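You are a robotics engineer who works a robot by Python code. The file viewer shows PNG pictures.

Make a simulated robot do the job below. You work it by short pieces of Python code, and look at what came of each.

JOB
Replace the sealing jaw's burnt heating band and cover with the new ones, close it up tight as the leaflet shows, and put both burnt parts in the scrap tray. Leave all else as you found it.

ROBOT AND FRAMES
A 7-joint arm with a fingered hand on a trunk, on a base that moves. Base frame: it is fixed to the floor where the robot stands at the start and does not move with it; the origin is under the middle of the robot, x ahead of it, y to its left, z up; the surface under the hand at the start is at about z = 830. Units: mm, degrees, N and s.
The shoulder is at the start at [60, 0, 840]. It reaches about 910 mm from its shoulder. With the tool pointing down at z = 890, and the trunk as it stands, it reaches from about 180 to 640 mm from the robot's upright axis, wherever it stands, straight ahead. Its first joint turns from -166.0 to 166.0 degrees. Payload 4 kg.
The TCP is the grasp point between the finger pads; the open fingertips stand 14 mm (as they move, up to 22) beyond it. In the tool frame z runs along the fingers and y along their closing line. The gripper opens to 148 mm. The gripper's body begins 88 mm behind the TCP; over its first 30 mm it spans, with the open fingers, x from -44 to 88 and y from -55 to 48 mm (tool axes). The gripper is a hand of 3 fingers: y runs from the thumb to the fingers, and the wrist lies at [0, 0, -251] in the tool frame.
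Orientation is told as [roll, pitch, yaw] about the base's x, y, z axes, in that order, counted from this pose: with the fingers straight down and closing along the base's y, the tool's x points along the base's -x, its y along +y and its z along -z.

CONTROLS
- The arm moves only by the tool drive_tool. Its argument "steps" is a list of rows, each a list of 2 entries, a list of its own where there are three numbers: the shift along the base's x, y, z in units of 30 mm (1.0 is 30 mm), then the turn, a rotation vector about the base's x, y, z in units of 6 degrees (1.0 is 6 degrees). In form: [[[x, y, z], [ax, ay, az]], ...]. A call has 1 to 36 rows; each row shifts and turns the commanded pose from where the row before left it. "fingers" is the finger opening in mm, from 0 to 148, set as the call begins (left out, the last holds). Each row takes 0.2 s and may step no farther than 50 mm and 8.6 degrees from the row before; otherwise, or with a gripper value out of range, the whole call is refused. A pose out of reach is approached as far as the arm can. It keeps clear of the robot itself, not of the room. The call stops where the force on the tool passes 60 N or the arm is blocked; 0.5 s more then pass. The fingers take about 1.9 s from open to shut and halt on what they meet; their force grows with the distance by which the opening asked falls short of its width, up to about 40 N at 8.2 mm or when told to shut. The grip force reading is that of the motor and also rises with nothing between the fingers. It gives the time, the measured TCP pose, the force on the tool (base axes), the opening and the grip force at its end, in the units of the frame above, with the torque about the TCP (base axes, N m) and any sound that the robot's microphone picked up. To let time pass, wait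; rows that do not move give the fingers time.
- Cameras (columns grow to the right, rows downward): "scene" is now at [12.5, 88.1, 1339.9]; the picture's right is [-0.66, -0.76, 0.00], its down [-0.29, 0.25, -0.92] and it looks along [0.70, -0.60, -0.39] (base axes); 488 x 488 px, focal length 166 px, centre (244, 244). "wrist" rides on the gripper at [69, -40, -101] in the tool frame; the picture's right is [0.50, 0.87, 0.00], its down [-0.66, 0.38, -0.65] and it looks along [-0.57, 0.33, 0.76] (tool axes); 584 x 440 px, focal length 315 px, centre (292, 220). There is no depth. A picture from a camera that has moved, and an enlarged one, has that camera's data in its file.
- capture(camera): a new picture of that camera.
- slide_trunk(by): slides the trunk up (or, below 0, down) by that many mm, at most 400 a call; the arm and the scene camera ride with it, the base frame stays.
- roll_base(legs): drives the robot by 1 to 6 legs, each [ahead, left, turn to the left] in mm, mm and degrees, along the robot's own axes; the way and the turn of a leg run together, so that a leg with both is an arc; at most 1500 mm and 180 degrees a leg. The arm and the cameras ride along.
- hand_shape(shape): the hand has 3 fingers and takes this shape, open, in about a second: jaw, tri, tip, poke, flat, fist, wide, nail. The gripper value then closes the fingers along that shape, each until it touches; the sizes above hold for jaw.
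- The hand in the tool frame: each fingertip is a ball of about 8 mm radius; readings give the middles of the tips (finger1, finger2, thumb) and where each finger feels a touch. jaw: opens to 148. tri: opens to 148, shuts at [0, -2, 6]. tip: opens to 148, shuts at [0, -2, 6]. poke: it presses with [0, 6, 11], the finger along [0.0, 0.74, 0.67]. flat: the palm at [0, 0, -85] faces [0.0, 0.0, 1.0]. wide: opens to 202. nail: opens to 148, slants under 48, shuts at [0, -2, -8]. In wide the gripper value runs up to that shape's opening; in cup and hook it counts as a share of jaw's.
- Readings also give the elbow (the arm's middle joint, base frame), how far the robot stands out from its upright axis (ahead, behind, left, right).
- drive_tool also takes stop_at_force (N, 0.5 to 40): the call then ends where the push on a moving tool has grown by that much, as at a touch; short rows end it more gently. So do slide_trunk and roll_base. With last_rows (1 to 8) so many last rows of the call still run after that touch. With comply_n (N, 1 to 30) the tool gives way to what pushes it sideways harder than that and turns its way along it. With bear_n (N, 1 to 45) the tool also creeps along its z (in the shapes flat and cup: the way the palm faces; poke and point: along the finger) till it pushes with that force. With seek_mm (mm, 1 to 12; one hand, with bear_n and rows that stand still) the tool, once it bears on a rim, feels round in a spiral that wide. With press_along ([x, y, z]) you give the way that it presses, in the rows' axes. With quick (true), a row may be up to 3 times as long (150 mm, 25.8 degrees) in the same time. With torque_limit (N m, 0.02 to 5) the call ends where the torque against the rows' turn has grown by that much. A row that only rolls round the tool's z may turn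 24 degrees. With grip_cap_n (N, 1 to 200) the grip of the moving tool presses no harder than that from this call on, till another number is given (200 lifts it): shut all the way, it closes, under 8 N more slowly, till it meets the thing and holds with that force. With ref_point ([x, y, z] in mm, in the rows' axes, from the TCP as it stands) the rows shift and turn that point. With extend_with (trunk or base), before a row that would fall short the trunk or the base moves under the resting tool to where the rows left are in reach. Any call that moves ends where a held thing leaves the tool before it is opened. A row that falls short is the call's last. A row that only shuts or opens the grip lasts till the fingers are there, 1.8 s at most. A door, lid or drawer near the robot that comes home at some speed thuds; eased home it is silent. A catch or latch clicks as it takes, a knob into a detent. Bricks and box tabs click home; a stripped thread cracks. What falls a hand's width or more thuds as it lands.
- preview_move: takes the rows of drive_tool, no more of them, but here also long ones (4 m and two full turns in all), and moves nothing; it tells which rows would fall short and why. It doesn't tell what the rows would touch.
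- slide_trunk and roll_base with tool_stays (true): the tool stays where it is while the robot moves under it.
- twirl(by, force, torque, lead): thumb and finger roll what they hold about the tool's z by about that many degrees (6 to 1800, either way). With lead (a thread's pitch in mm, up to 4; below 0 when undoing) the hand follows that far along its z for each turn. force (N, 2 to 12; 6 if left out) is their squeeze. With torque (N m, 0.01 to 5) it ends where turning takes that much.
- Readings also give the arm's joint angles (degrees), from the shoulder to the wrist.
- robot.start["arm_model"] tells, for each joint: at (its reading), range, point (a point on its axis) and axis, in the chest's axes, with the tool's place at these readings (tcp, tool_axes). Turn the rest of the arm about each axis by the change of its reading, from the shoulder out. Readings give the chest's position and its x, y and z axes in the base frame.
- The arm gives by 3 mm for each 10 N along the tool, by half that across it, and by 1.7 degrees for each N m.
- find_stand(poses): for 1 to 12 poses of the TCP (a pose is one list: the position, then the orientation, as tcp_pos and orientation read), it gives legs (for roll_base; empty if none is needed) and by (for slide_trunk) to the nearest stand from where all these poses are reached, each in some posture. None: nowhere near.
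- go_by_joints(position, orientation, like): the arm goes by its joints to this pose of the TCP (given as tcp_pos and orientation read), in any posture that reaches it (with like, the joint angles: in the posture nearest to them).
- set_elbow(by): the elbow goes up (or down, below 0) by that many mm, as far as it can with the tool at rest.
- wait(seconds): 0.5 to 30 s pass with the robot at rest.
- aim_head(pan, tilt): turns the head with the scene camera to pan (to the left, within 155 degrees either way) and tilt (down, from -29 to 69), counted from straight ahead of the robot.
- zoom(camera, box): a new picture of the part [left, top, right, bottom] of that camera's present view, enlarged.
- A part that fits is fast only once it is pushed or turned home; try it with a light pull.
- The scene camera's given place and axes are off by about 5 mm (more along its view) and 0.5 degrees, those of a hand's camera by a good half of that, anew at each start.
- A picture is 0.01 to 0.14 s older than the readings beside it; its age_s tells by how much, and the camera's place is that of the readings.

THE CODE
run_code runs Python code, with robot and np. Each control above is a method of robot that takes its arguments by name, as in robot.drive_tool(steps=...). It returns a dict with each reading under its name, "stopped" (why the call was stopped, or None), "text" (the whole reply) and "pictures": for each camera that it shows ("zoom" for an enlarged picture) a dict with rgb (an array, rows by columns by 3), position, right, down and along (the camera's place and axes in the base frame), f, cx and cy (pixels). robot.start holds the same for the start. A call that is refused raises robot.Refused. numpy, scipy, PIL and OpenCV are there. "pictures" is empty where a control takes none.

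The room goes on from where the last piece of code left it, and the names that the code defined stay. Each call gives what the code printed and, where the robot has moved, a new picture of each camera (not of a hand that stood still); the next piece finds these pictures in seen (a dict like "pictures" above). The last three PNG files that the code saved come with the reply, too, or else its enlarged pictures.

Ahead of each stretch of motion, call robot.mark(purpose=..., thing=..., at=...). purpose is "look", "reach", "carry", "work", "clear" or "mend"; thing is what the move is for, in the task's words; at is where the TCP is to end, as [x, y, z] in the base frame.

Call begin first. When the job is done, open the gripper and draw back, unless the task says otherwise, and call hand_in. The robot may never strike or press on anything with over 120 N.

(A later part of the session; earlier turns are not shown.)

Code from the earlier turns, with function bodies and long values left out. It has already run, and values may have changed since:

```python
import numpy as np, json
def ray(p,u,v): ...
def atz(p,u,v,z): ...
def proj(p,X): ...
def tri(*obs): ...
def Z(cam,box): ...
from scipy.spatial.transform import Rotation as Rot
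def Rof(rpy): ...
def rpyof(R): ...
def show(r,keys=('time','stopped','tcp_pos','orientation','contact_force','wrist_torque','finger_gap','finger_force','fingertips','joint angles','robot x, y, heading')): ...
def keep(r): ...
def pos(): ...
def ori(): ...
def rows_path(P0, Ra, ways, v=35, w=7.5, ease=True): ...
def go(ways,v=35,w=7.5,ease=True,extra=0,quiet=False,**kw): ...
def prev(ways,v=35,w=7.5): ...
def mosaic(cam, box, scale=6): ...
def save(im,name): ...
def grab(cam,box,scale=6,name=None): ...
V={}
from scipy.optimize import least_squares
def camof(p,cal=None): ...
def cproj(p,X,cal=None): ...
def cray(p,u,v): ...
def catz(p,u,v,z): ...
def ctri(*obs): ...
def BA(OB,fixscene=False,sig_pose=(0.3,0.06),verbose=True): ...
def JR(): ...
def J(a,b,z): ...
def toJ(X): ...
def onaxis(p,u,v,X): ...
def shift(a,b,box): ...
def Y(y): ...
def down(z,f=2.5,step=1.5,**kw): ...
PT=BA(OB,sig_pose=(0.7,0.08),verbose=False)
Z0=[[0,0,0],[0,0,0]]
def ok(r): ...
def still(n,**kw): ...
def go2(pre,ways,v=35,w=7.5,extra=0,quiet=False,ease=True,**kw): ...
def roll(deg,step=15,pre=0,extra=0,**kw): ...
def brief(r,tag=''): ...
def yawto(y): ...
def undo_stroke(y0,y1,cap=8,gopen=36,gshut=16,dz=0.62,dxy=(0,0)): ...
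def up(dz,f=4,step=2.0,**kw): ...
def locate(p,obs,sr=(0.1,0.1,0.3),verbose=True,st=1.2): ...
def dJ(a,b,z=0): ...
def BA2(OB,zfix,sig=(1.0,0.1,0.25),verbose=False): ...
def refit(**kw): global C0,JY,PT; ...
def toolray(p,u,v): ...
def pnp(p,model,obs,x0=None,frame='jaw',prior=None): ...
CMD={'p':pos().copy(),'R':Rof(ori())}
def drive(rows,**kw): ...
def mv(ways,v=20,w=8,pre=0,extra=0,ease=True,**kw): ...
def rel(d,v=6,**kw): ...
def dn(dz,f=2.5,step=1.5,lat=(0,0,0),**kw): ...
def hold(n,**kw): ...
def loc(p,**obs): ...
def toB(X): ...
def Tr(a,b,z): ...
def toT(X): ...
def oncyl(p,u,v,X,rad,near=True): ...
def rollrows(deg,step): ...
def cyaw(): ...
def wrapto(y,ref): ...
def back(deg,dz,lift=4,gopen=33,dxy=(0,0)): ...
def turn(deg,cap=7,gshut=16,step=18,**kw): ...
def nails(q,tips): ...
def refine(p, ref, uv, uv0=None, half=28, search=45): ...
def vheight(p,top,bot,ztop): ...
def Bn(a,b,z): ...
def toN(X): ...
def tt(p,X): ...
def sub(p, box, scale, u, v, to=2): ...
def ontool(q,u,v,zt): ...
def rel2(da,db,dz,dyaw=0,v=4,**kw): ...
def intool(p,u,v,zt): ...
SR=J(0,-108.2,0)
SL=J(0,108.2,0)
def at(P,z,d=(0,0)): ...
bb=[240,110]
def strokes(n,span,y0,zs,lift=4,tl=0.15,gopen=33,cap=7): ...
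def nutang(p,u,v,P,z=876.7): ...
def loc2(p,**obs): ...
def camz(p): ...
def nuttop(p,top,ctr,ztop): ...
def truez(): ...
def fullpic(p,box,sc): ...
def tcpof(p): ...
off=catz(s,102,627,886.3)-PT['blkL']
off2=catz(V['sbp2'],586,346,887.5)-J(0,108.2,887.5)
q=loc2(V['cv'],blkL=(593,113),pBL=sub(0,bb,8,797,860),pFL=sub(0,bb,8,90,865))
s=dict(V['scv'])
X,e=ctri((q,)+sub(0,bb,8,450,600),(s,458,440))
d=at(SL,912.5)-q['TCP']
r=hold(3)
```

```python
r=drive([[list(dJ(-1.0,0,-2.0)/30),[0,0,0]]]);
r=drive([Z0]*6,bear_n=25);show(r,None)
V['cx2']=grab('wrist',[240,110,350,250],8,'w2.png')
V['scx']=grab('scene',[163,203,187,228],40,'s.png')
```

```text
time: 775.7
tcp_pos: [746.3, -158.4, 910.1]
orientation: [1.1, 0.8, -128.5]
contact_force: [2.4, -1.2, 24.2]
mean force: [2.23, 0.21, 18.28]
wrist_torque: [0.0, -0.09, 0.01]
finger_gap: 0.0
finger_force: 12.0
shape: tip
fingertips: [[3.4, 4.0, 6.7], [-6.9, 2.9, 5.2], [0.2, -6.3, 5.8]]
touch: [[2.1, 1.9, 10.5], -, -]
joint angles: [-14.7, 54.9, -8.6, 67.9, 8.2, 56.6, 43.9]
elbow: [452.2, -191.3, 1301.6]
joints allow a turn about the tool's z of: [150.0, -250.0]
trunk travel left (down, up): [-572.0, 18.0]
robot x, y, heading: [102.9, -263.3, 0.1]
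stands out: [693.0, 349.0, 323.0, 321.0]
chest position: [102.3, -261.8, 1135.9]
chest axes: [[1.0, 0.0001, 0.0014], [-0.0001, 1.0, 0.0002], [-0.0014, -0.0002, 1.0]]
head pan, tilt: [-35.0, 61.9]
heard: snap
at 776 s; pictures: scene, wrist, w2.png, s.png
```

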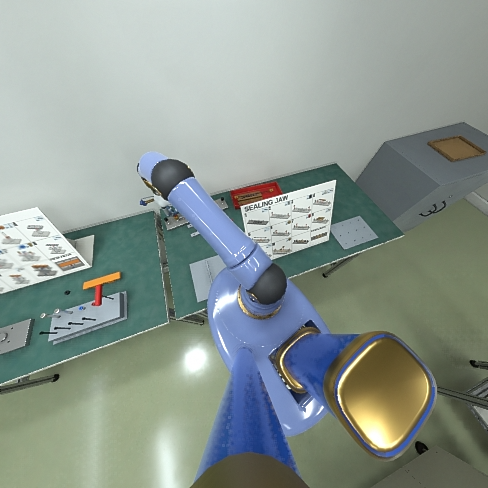

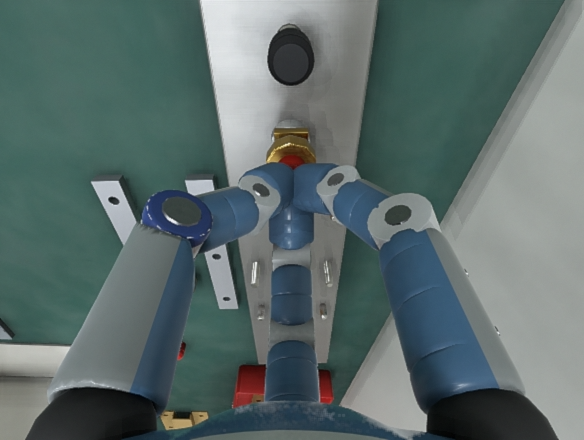

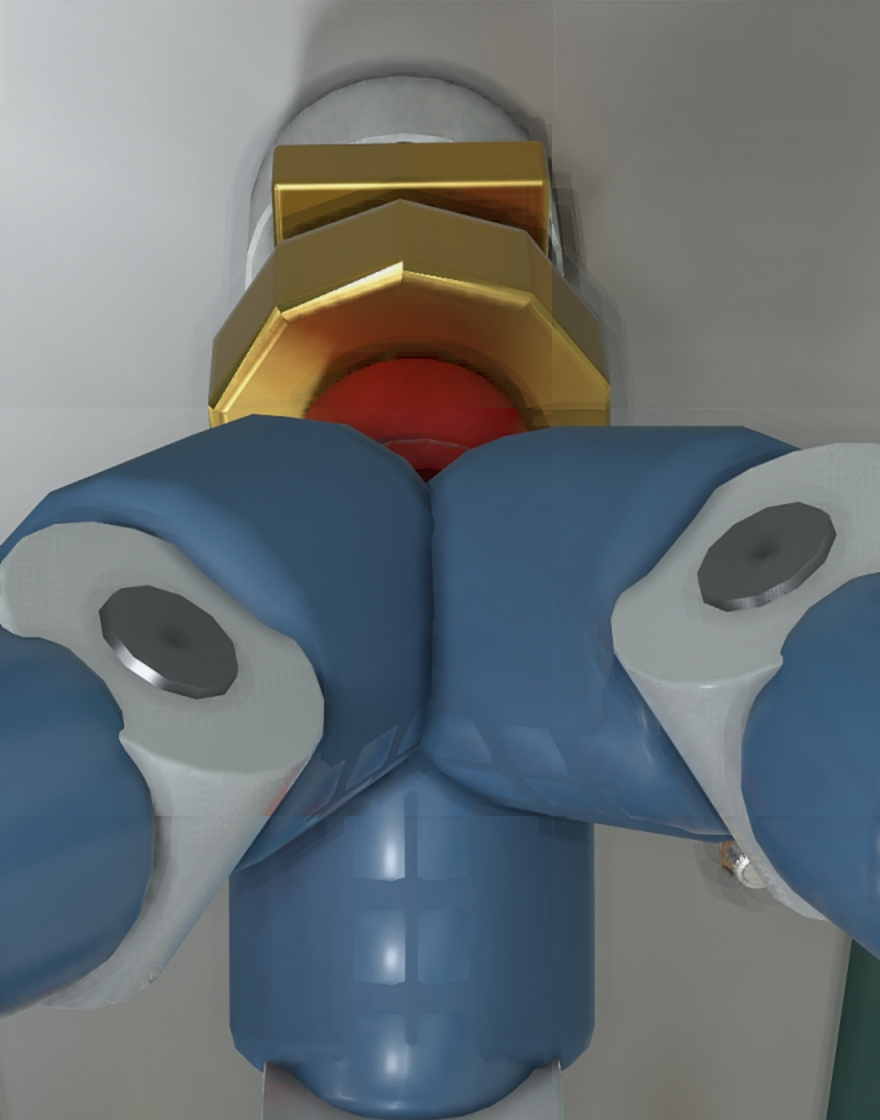

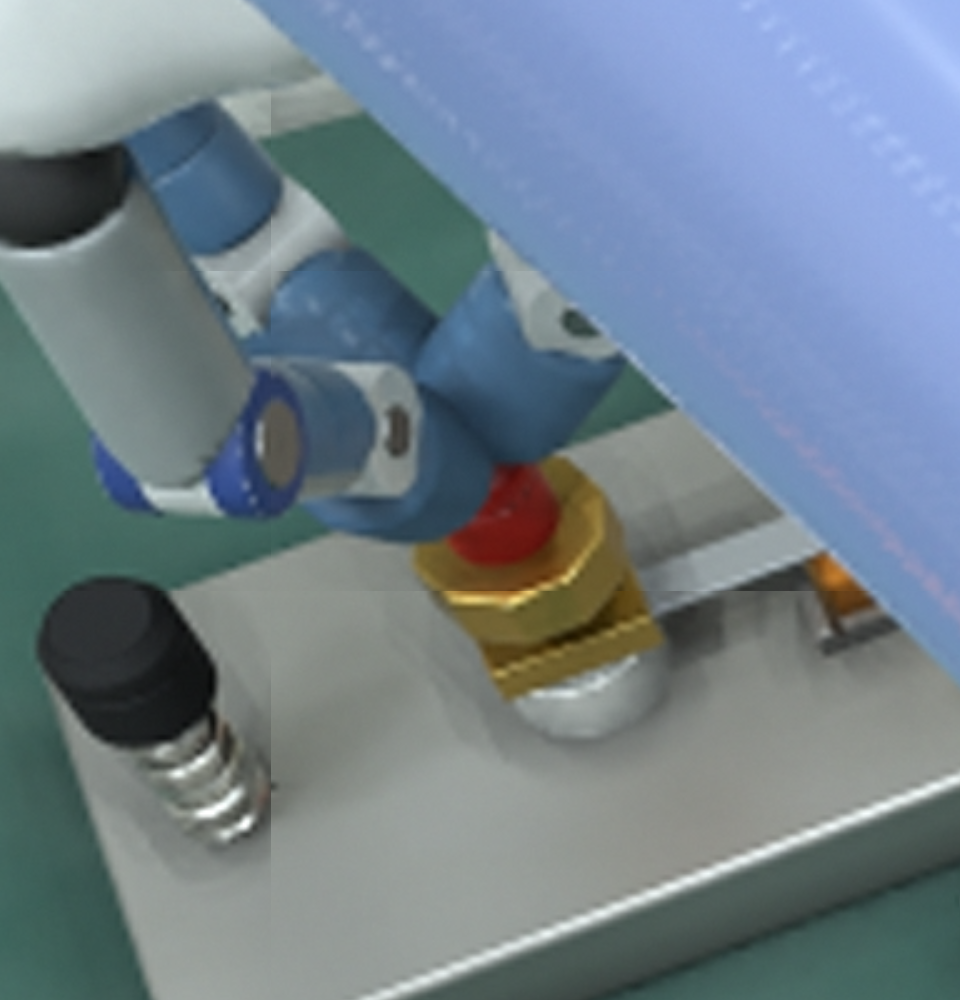

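```python
r=drive([[[0,0,5/30],[0,0,0]],[[0,0,5/30],[0,0,0]]]);
r=hold(2,fingers=24,grip_cap_n=5)
CMD['p']=pos().copy();CMD['R']=Rof(ori())
r=ok(mv([(at(SL,893.5),Y(-128.3))],v=6))
r=hold(4,fingers=6,grip_cap_n=5)
V['cy2']=grab('wrist',[240,110,350,250],8,'w1.png')
r=drive([[[0,0,0.9/30],[0,0,0]]]*2+[Z0]*3);show(r)
V['cz2']=grab('wrist',[240,110,350,250],8,'w2.png')
```

```text
time: 777.9
tcp_pos: [745.7, -159.2, 909.2]
orientation: [0.7, 0.5, -128.5]
contact_force: [-0.1, 0.5, 0.0]
mean force: [0.33, -0.02, 0.19]
wrist_torque: [-0.02, 0.02, -0.01]
finger_gap: 24.4
finger_force: 0.0
fingertips: [[17.0, 10.3, 6.1], [-16.3, 10.0, 5.8], [-0.3, -19.9, 5.9]]
joint angles: [-14.7, 54.7, -8.6, 67.9, 8.1, 57.1, 43.9]
joints allow a turn about the tool's z of: [150.0, -250.0]
robot x, y, heading: [102.9, -263.3, 0.1]
 779.1 [747.3, -159.3, 892.0] [-0.3, -0.1, -128.5] F [-0.3, 0.3, -1.1] T -0.01 gap 24.8 0.1  
time: 780.6
tcp_pos: [747.7, -159.3, 892.0]
orientation: [-0.2, -0.1, -128.5]
contact_force: [0.2, -0.9, -0.4]
mean force: [0.06, -0.21, 0.15]
wrist_torque: [-0.02, -0.03, -0.01]
finger_gap: 13.2
finger_force: 3.6
fingertips: [[12.0, 6.7, 6.1], [-13.1, 7.2, 6.7], [0.7, -14.2, 5.3]]
touch: [[11.1, 4.2, 13.2], [-11.2, 5.1, 12.9], [-0.5, -8.6, 4.7]]
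joint angles: [-14.2, 57.3, -8.3, 66.1, 8.4, 57.4, 43.6]
joints allow a turn about the tool's z of: [150.0, -250.0]
robot x, y, heading: [102.9, -263.3, 0.1]
time: 781.7
tcp_pos: [748.1, -160.6, 892.0]
orientation: [-0.3, -0.1, -128.5]
contact_force: [-1.1, -1.2, -3.1]
mean force: [-0.32, 0.18, -3.43]
wrist_torque: [-0.07, -0.04, 0.0]
finger_gap: 12.7
finger_force: 4.5
fingertips: [[10.1, 6.0, 5.6], [-12.2, 5.8, 5.9], [0.7, -14.2, 5.3]]
touch: [[5.9, 4.2, 4.0], [-7.1, 5.2, 7.8], [0.3, -8.3, 5.8]]
joint angles: [-14.2, 57.3, -8.2, 65.9, 8.4, 57.6, 43.6]
joints allow a turn about the tool's z of: [150.0, -250.0]
robot x, y, heading: [102.9, -263.3, 0.1]
at 782 s; pictures: scene, wrist, w1.png, w2.png
```

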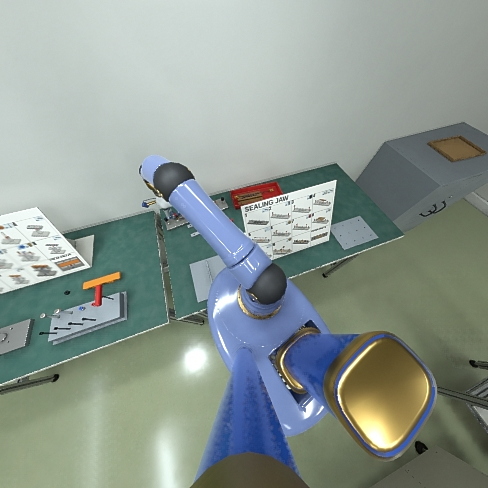

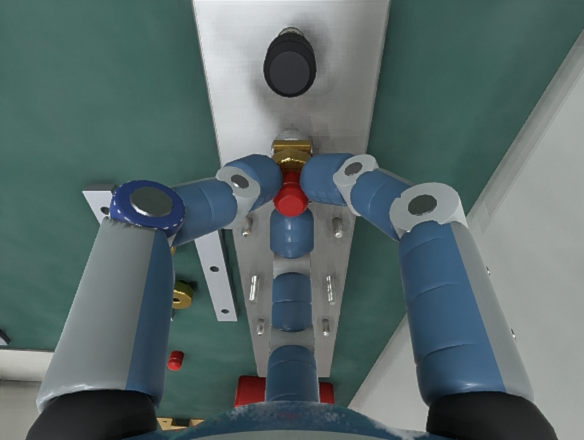

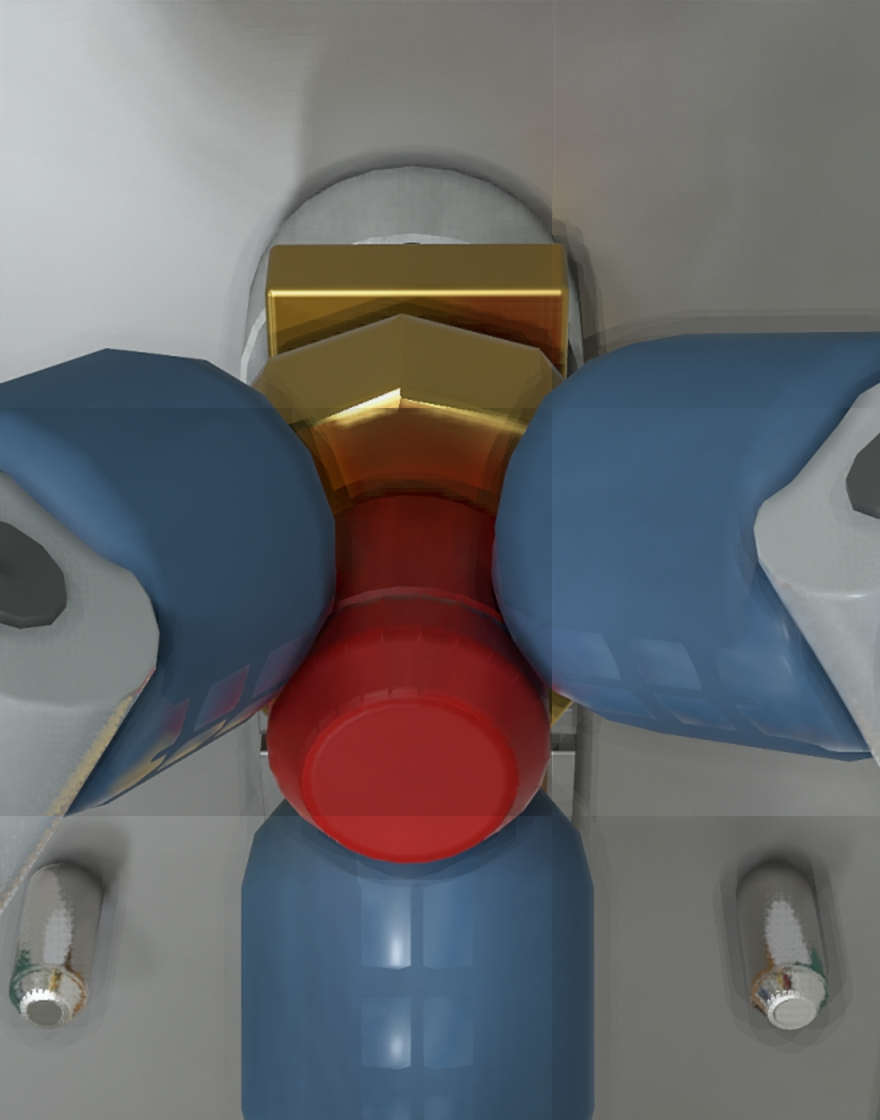

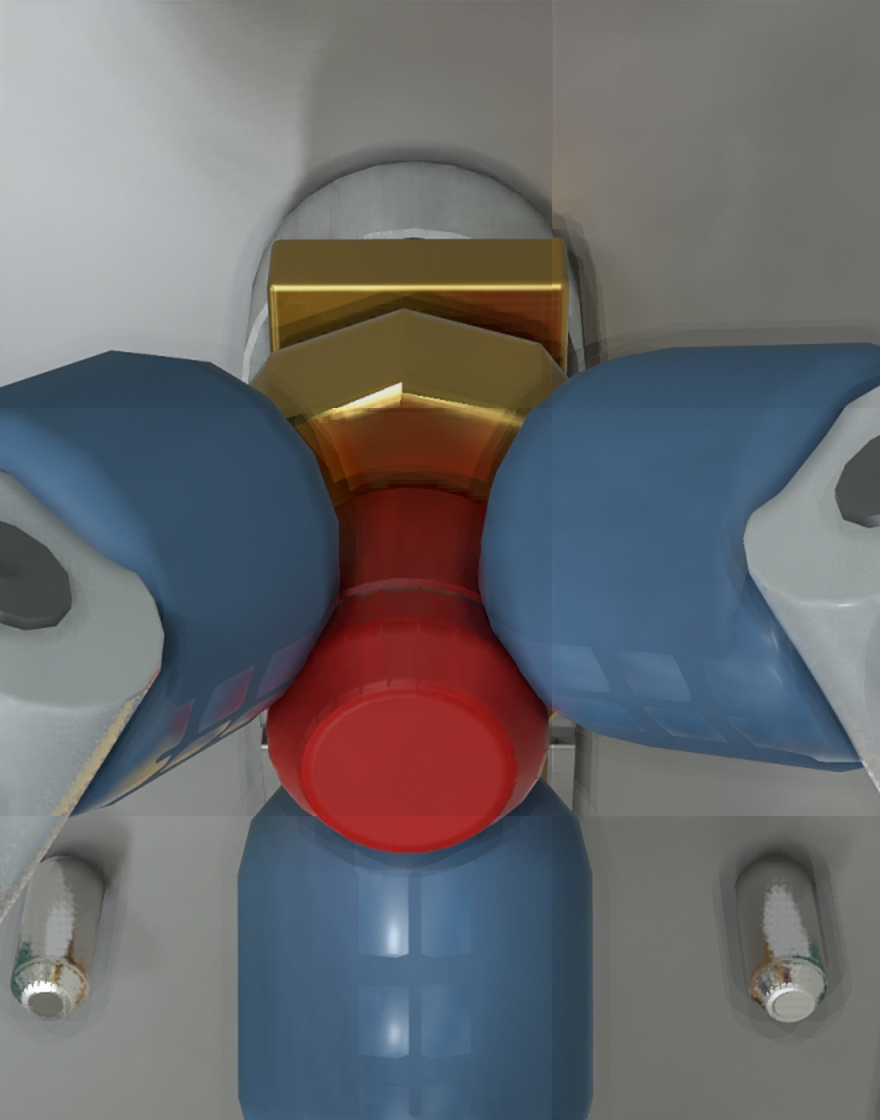

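```python
robot.mark(purpose='clear',thing='left red cap',at=list(map(float,at(SL,914))))
r=ok(mv([(at(SL,914),None)],v=10,pre=1,fingers=32))
cR=np.array([582.3,-400.3,846])
robot.mark(purpose='reach',thing='right red cap',at=[582.3,-400.3,847.5])
r=ok(mv([([690,-230,914],Y(-124)),(at(cR,885,(10,16)),Y(-116)),(at(cR,866),Y(-114))],v=26))
V['da']=grab('wrist',[0,0,584,440],2,'w.png')
```

```text
784.2 [748.1, -160.2, 913.8] [-0.3, 0.0, -128.5] F [0.8, 0.1, -0.2] T 0.03 gap 31.8 0.2  
 787.4 [582.9, -401.7, 865.5] [-0.3, -0.2, -113.9] F [0.3, -0.1, -0.3] T 0.02 gap 31.8 0.1
at 787 s; pictures: scene, wrist, w.png
```

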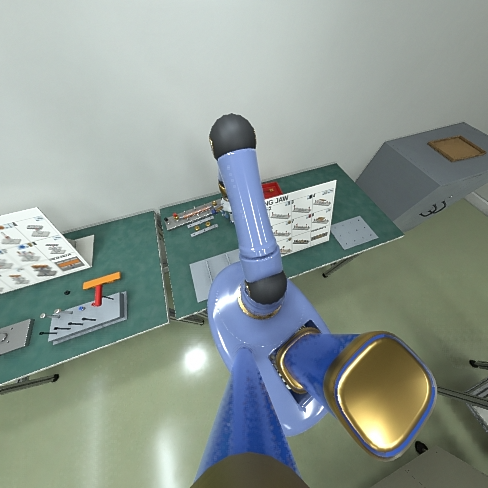

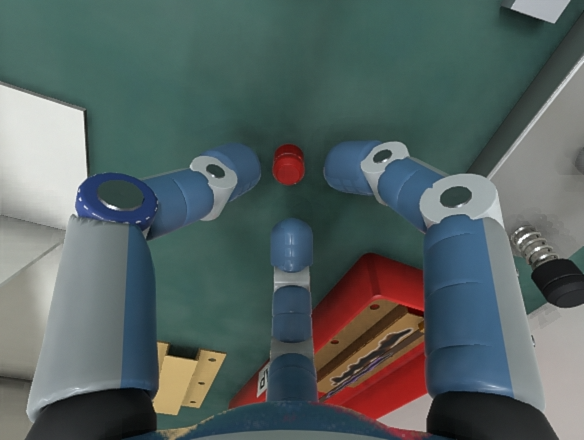

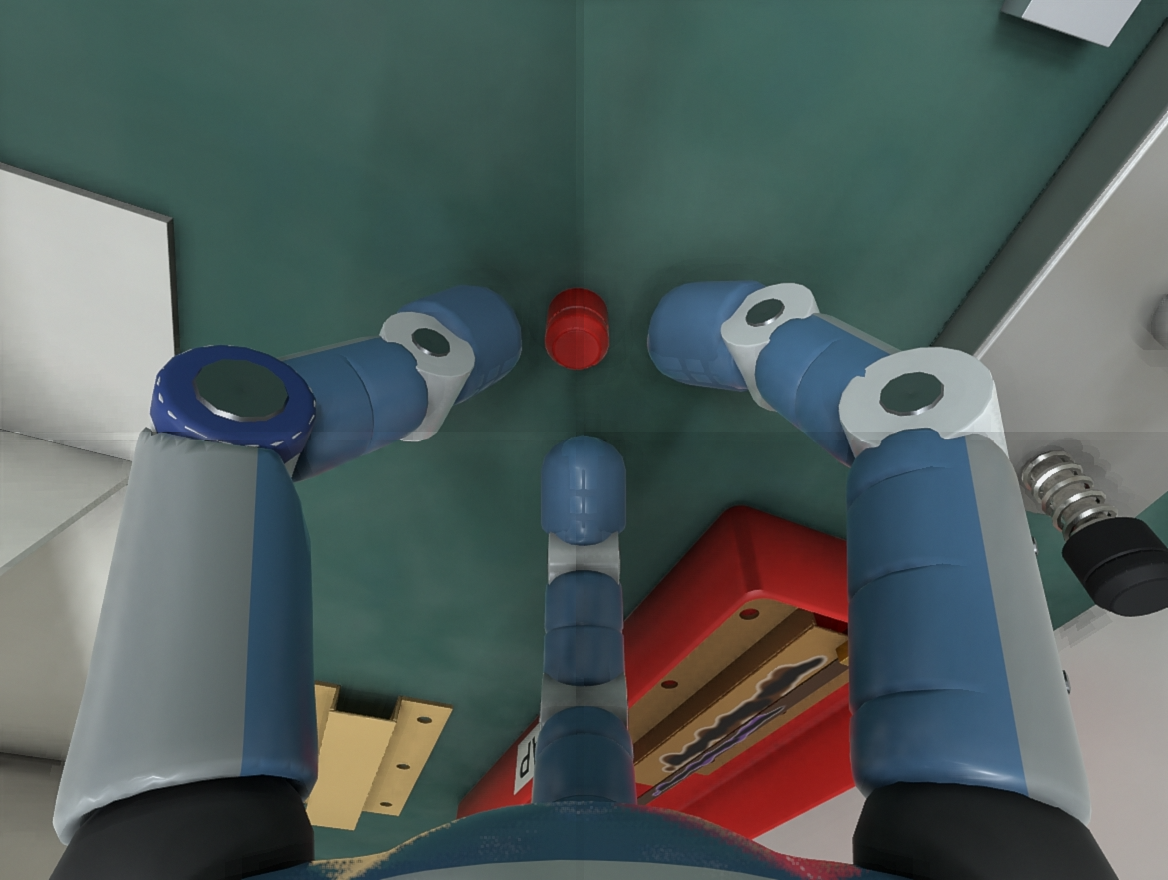

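```python
p=V['da'];X=catz(p,576,347,846.0);d=X-tcpof(p);print(X,tcpof(p),d,CMD['p'])
dxy=d[:2]*0.85
r=ok(mv([(CMD['p']+[dxy[0],dxy[1],-6],None),(np.r_[CMD['p'][:2]+dxy,848.6],None)],v=6))
r=hold(5,fingers=6,grip_cap_n=6)
V['db']=grab('wrist',[240,110,350,250],8,'w.png');print(tcpof(V['db']))
```

```text
[ 579.6 -400.9  846. ] [ 581.8 -403.3  864.5] [ -2.2   2.4 -18.5] [ 582.3 -400.3  866. ]
 788.5 [580.7, -398.7, 847.3] [-0.3, -0.3, -113.9] F [0.1, 0.3, 0.2] T -0.03 gap 31.8 0.2  
time: 790.1
tcp_pos: [580.7, -398.7, 847.4]
orientation: [-0.2, -0.3, -113.9]
contact_force: [0.5, -0.1, 0.2]
mean force: [-0.19, 0.08, -0.12]
wrist_torque: [0.01, 0.01, -0.02]
finger_gap: 13.3
finger_force: 6.0
fingertips: [[12.1, 6.1, 4.9], [-11.1, 6.4, 5.7], [0.1, -14.9, 5.3]]
touch: [[7.0, 4.4, 5.0], [-6.3, 3.5, 4.7], [0.6, -8.1, 5.2]]
joint angles: [14.7, 41.7, -4.2, 109.3, 5.2, 29.3, 1.6]
joints allow a turn about the tool's z of: [220.0, -230.0]
robot x, y, heading: [102.9, -263.3, 0.1]
[ 581.2 -399.5  847.3]
at 790 s; pictures: scene, wrist, w.png
```

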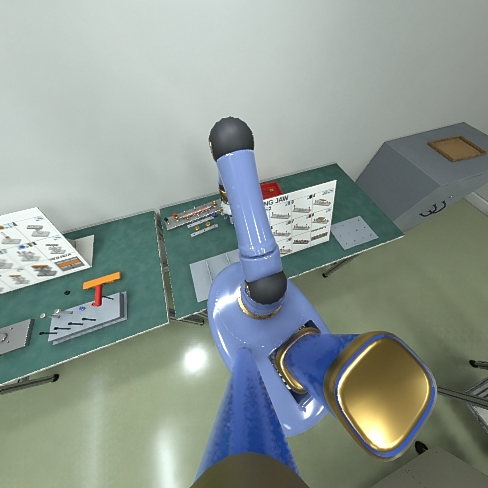

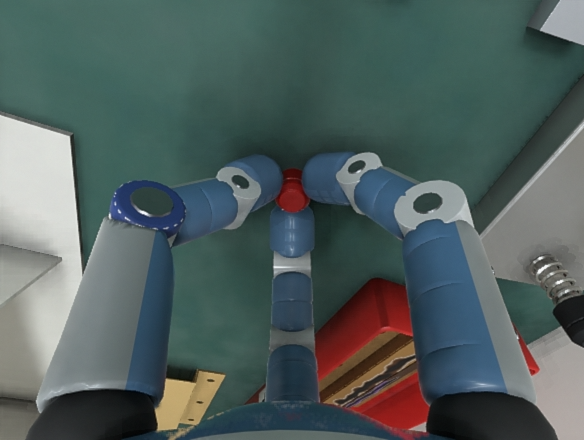

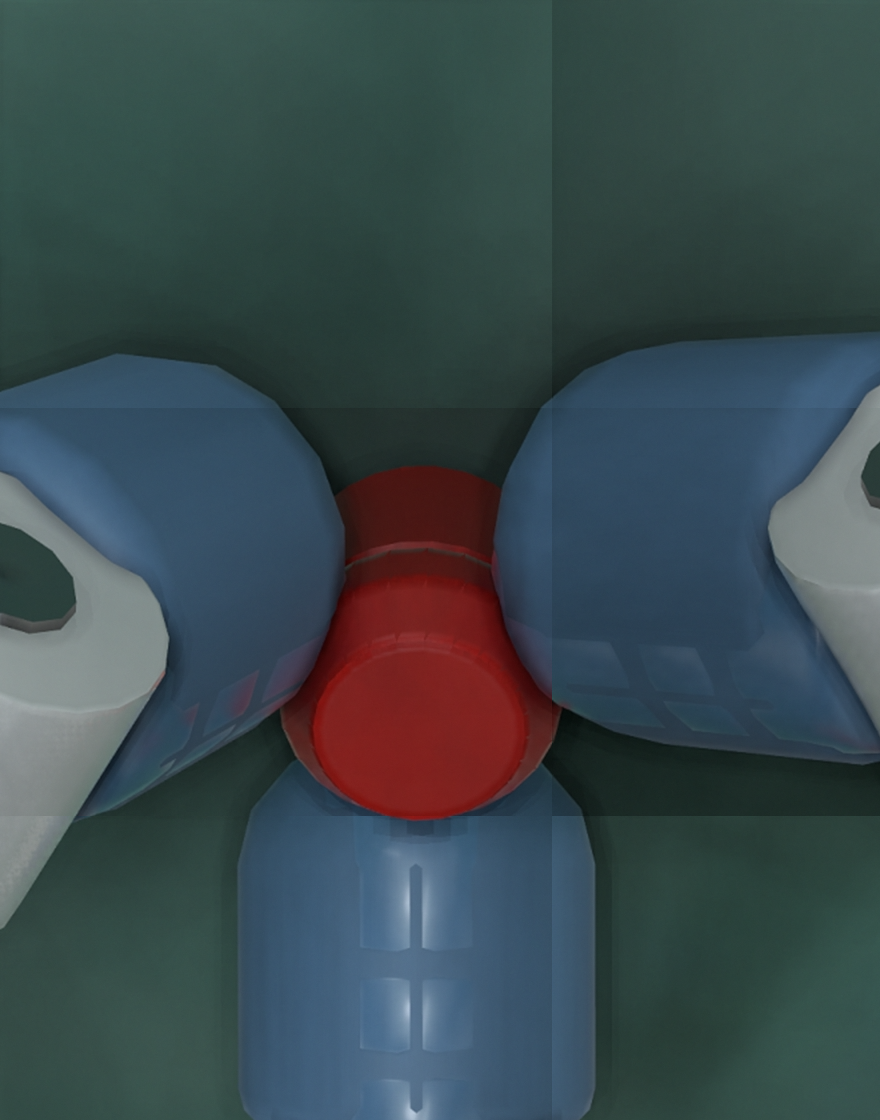

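```python
robot.mark(purpose='carry',thing='right red cap',at=list(map(float,at(SR,897))))
r=ok(mv([(CMD['p']+[0,0,25],None),([635,-388,910],Y(-121)),(at(SR,914),Y(-128)),(at(SR,909.5),Y(-128))],v=18));show(r)
V['dc']=grab('wrist',[0,0,584,440],2,'w.png')
V['dc2']=grab('wrist',[240,110,350,250],8,'w2.png')
V['sdc']=grab('scene',[200,185,228,213],32,'s.png')
```

```text
792.8 [715.3, -373.7, 907.8] [-0.4, -0.2, -127.9] F [-0.3, 0.5, 0.4] T -0.01 gap 12.4 6.1  
time: 792.8
tcp_pos: [715.3, -373.7, 907.8]
orientation: [-0.4, -0.2, -127.9]
contact_force: [-0.3, 0.5, 0.4]
wrist_torque: [0.0, -0.01, -0.01]
finger_gap: 12.4
finger_force: 6.1
fingertips: [[12.3, 7.6, 5.4], [-11.9, 6.0, 6.3], [0.1, -14.9, 5.3]]
touch: [[7.3, 4.3, 5.3], [-6.6, 4.0, 5.3], [-0.1, -8.0, 5.3]]
joint angles: [6.5, 51.0, -8.4, 75.7, 8.0, 54.3, 21.4]
joints allow a turn about the tool's z of: [180.0, -230.0]
robot x, y, heading: [102.9, -263.3, 0.1]
at 793 s; pictures: scene, wrist, w.png, w2.png, s.png
```

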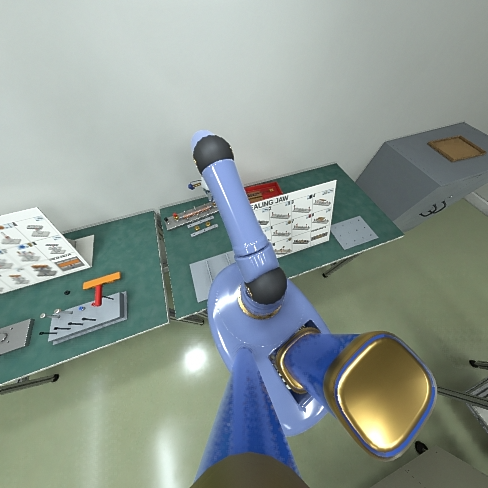

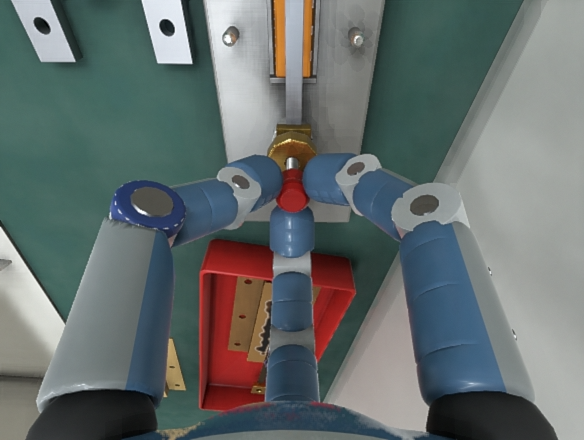

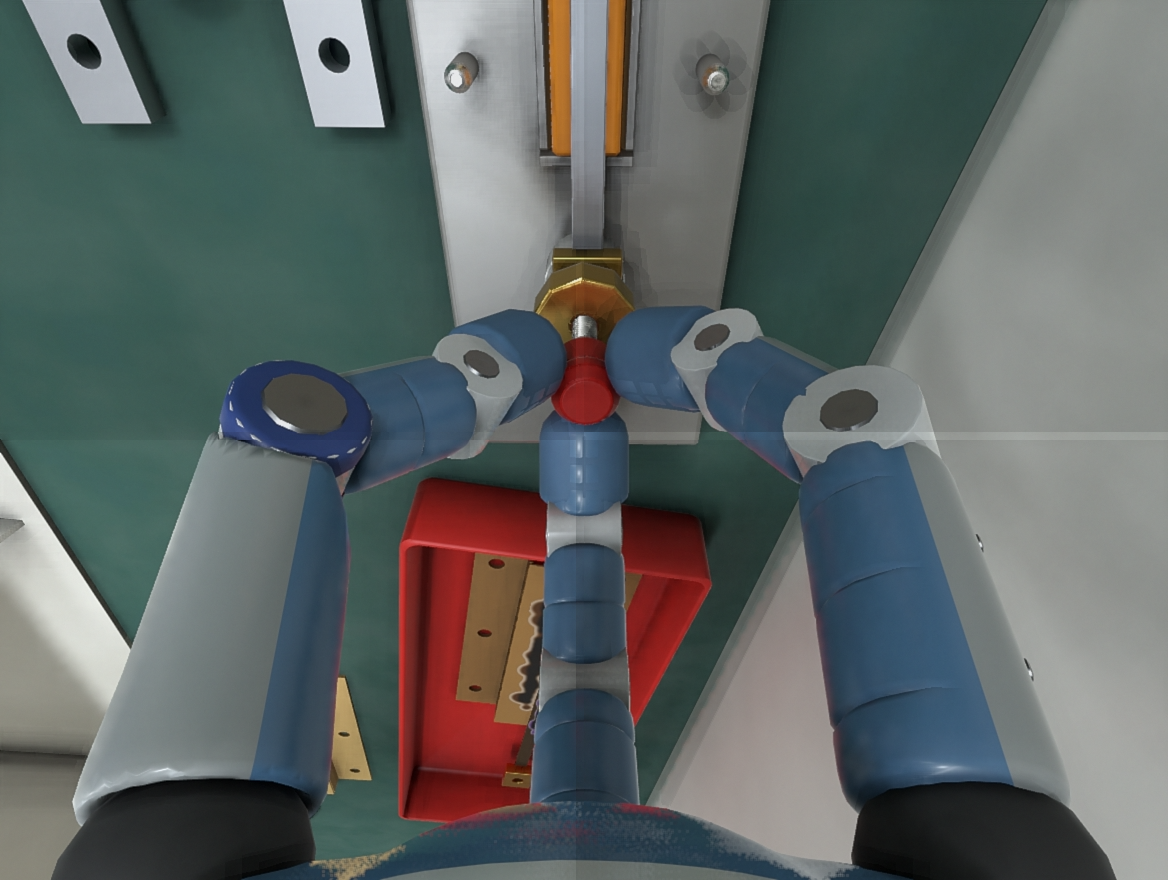

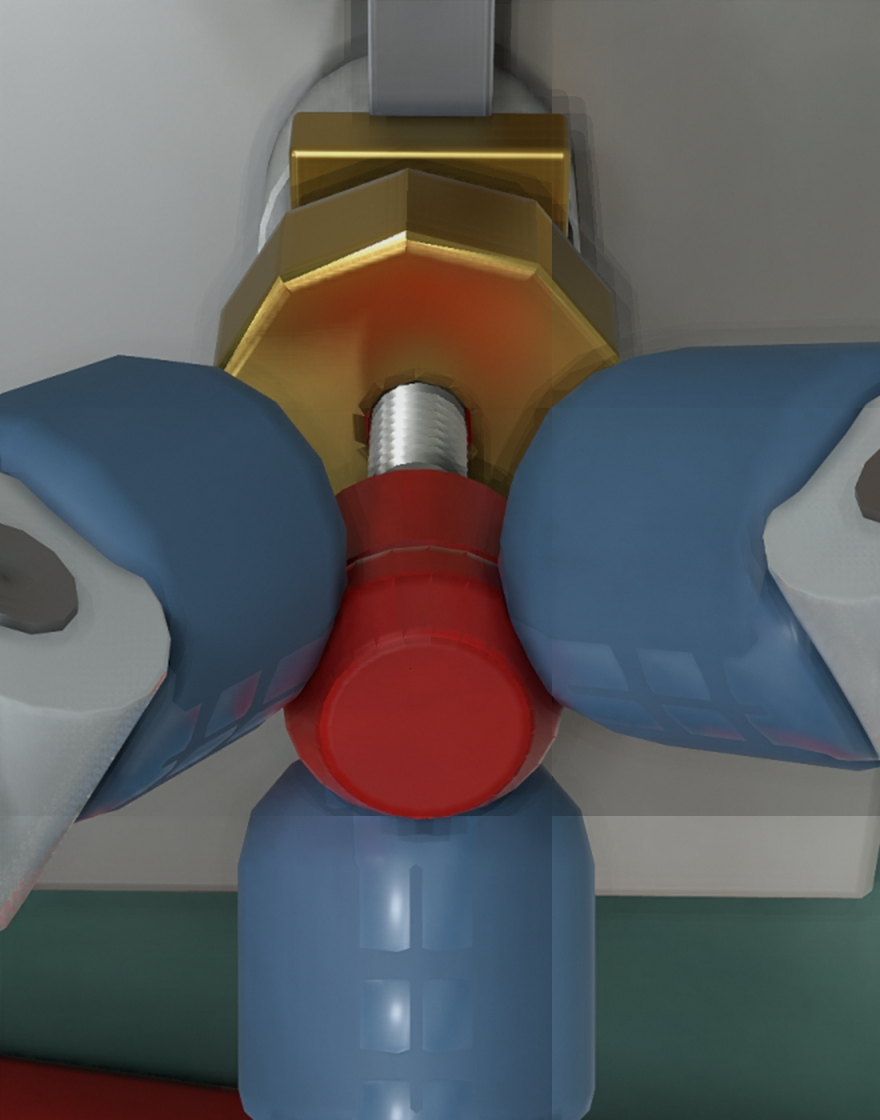

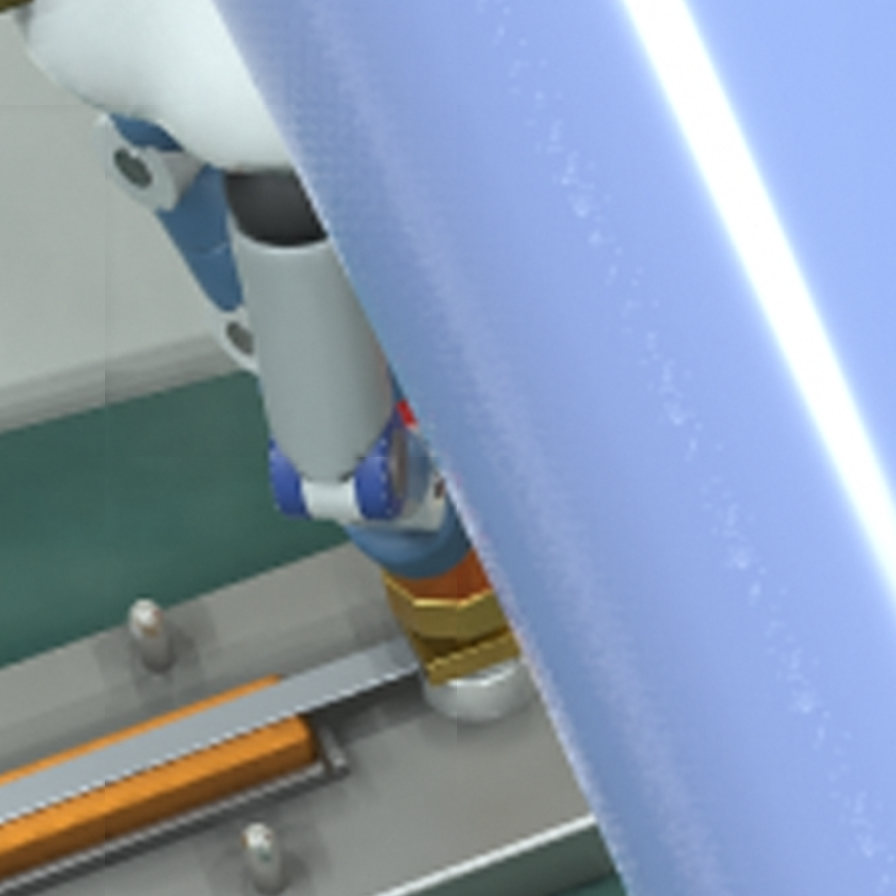

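```python
PT['nutRtop']=J(0,-108.2,876.8)
q=loc2(V['dc'],pFR=(455,79),pBR=(716,82),nutRtop=sub(0,bb,8,418,425))
def capfit(q,obs,H=16.3,rt=5.58,rb=7.0,ctr=(0.3,-0.1,5.3)):
    th=np.linspace(0,2*np.pi,360)
    def model(x):
        T=q['TCP']+x[:3];Rr=Rot.from_rotvec(np.radians([x[3],x[4],0])).as_matrix();ax=Rr[:,2]
        ring=lambda c,r_:cproj(q,c+r_*(np.outer(np.cos(th),Rr[:,0])+np.outer(np.sin(th),Rr[:,1])))
        a=(ring(T,rt)+.5)/2;b=(ring(T-H*ax,rb)+.5)/2
        a=(a-bb)*8-.5;b=(b-bb)*8-.5
        return T,ax,[a[:,0].min(),a[:,0].max(),a[:,1].min(),a[:,1].max(),b[:,1].min(),b[np.argmin(b[:,1]),0]]
    def res(x):
        T,ax,m=model(x);C=q['TCP']+q['R']@np.array(ctr);e=(C-T)-((C-T)@ax)*ax
        return np.r_[(np.array(m)-obs)/[1.5,1.5,2,2,2,6],e/0.5]
    s=least_squares(res,[0,0,-1,0,0]);T,ax,m=model(s.x)
    print('res',res(s.x).round(1),'top',toJ(T),'bottom',toJ(T-H*ax),'tilt',s.x[3:].round(1));return T,ax
T,ax=capfit(q,[319,533,640,818,470,420])
q0=loc2(V['cm'],blkL=(588,119),pBL=sub(0,bb,8,788,881),studF=(511,569),studB=(665,571),nutLtop=sub(0,bb,8,433,455))
capfit(q0,[343,556,697,858,491,440],ctr=(0.3,1.8,5.3))
```

```text
res [[0.2, 0.4], [-0.0, -0.5], [-0.4, -0.0]] tcp(jaw) [   0.3 -108.4  908.2] rpy [  -0.4   -0.2 -127.8] true-cmd [ 0.3 -0.2 -1.3]
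res [ 0.2 -0.2 -0.5  0.8 -0.4 -0.1 -0.6  0.6 -0. ] top [   0.8 -107.8  908.1] bottom [   0.2 -109.4  891.9] tilt [-5.   2.8]
res [[0.5, 1.1], [-0.9, -1.6], [1.3, 3.0], [-0.4, 1.1], [-0.7, -2.6]] tcp(jaw) [ -0.4 108.  906.7] rpy [   0.3   -0.2 -128.4] true-cmd [ -0.4 216.2  -2.8]
res [-0.   0.1 -0.1  0.2 -0.2  0.3  1.1  0.2 -0. ] top [  1.  106.9 907.9] bottom [  0.4 107.4 891.6] tilt [2.1 1.6]
at 793 s; pictures: none, as the robot has not moved
```

```python
rows=[[list(dJ(-0.2,1.1,-1.5)/30),[0,0,0]]]+[[[0,0,-1.5/30],[0,0,0]]]*4+[[list(dJ(-0.15,-0.35,-1.5)/30),[0,0,0]]]*3+[[[0,0,-1.2/30],[0,0,0]]]*2
r=drive(rows,stop_at_force=4);show(r)
V['dd']=grab('wrist',[0,0,584,440],2)
V['dd2']=grab('wrist',[240,110,350,250],8,'w2.png');print(toJ(tcpof(V['dd'])))
```

```text
time: 795.3
tcp_pos: [713.9, -374.7, 895.9]
orientation: [-0.3, -0.1, -127.9]
contact_force: [0.0, 0.5, 3.3]
wrist_torque: [0.03, 0.0, 0.0]
finger_gap: 13.2
finger_force: 5.9
fingertips: [[11.2, 7.7, 5.7], [-11.9, 6.0, 6.3], [0.4, -12.4, 4.5]]
touch: [[7.1, 3.8, 5.1], [-6.6, 3.6, 5.4], [-0.6, -8.0, 5.5]]
joint angles: [6.6, 52.0, -8.2, 76.4, 8.1, 52.4, 21.2]
joints allow a turn about the tool's z of: [180.0, -230.0]
robot x, y, heading: [102.9, -263.3, 0.1]
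[  -1.3 -108.2  894.1]
at 795 s; pictures: scene, wrist, w2.png
```

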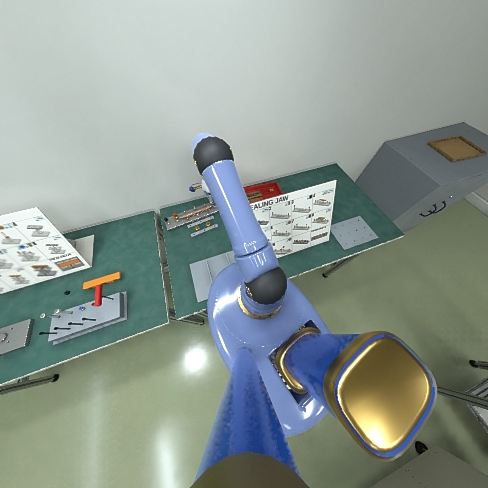

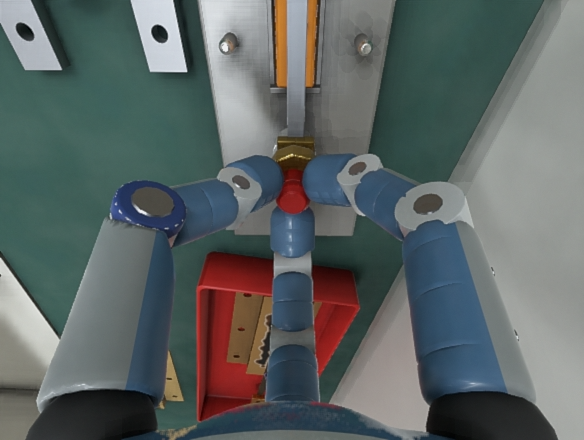

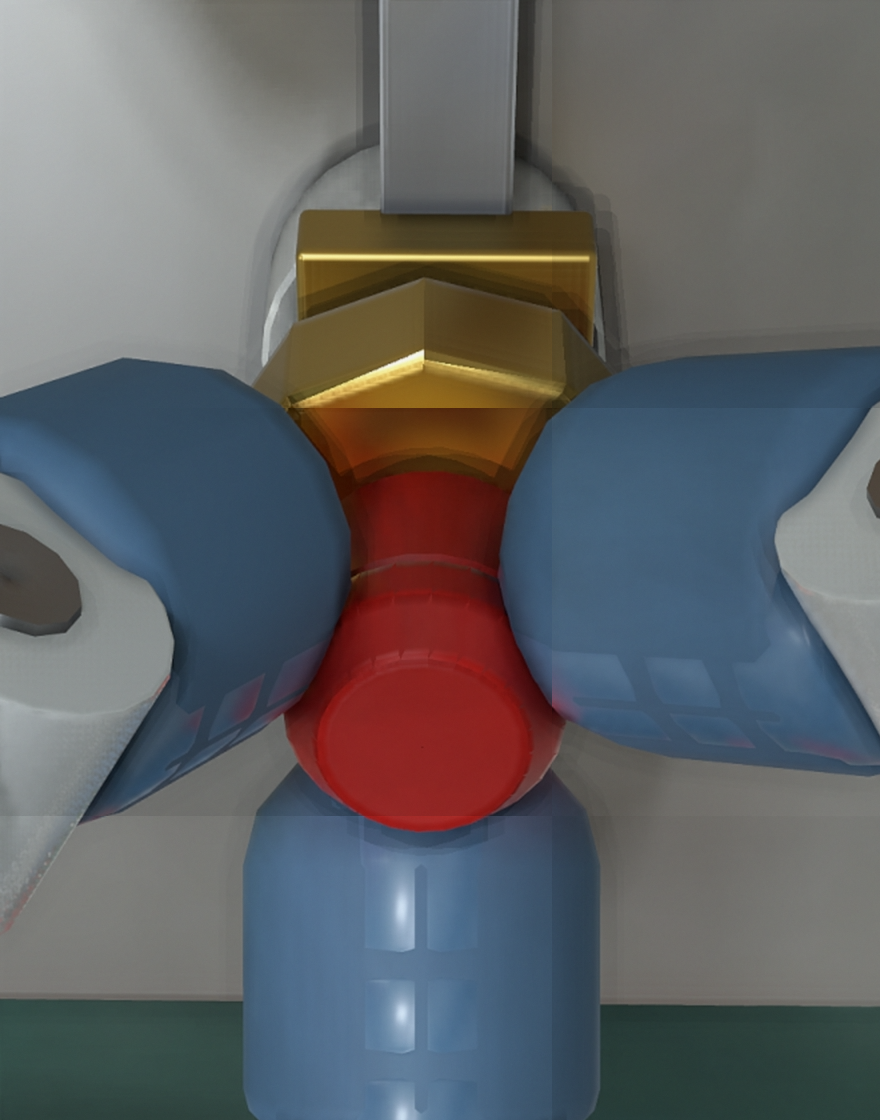

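```python
q=loc2(V['dd'],pFR=(448,96),pBR=(730,99))
robot.mark(purpose='work',thing='right red cap',at=list(map(float,at(SR,907))))
d=at(SR,912.0)-q['TCP'];d[2]=912.0-CMD['p'][2];print(d)
r=ok(mv([(CMD['p']+d,None)],v=7,pre=1,fingers=24))
r=hold(3,fingers=0,grip_cap_n=12)
V['de2']=grab('wrist',[240,110,350,250],8,'w1.png')
r=drive([Z0]*6,bear_n=25);show(r)
V['df2']=grab('wrist',[240,110,350,250],8,'w2.png')
```

```text
res [[0.0, 0.4], [0.3, -0.3]] tcp(jaw) [  -0.4 -108.4  894.4] rpy [  -0.3   -0.1 -127.9] true-cmd [ 0.2 -0.3 -0.7]
[ 0.5  0.2 16.9]
 797.4 [714.8, -374.1, 909.7] [-0.4, -0.2, -127.9] F [0.6, -0.1, 0.0] T 0.02 gap 24.1 0.2  
time: 799.0
tcp_pos: [714.7, -373.2, 910.2]
orientation: [-0.3, -0.1, -127.9]
contact_force: [2.1, 0.5, 1.2]
mean force: [0.5, 0.14, 0.45]
wrist_torque: [-0.01, -0.03, 0.03]
finger_gap: 0.0
finger_force: 5.0
fingertips: [[6.3, 3.5, 7.7], [-4.5, 3.5, 6.5], [-0.1, -6.3, 6.3]]
joint angles: [6.5, 50.4, -8.4, 76.3, 8.0, 54.1, 21.4]
joints allow a turn about the tool's z of: [180.0, -230.0]
robot x, y, heading: [102.9, -263.3, 0.1]
time: 800.4
tcp_pos: [716.3, -375.3, 909.5]
orientation: [0.3, 0.0, -127.9]
contact_force: [1.4, -1.8, 25.2]
mean force: [1.89, -0.16, 19.39]
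wrist_torque: [-0.01, -0.05, -0.01]
finger_gap: 0.0
finger_force: 5.8
fingertips: [[5.7, 2.4, 7.0], [-7.3, 3.3, 5.9], [-0.2, -7.8, 5.8]]
touch: [[4.3, 1.5, 12.4], [-4.4, 1.4, 11.8], -]
joint angles: [6.5, 50.8, -8.4, 76.0, 8.0, 53.5, 21.3]
joints allow a turn about the tool's z of: [180.0, -230.0]
robot x, y, heading: [102.9, -263.3, 0.1]
at 800 s; pictures: scene, wrist, w1.png, w2.png
```

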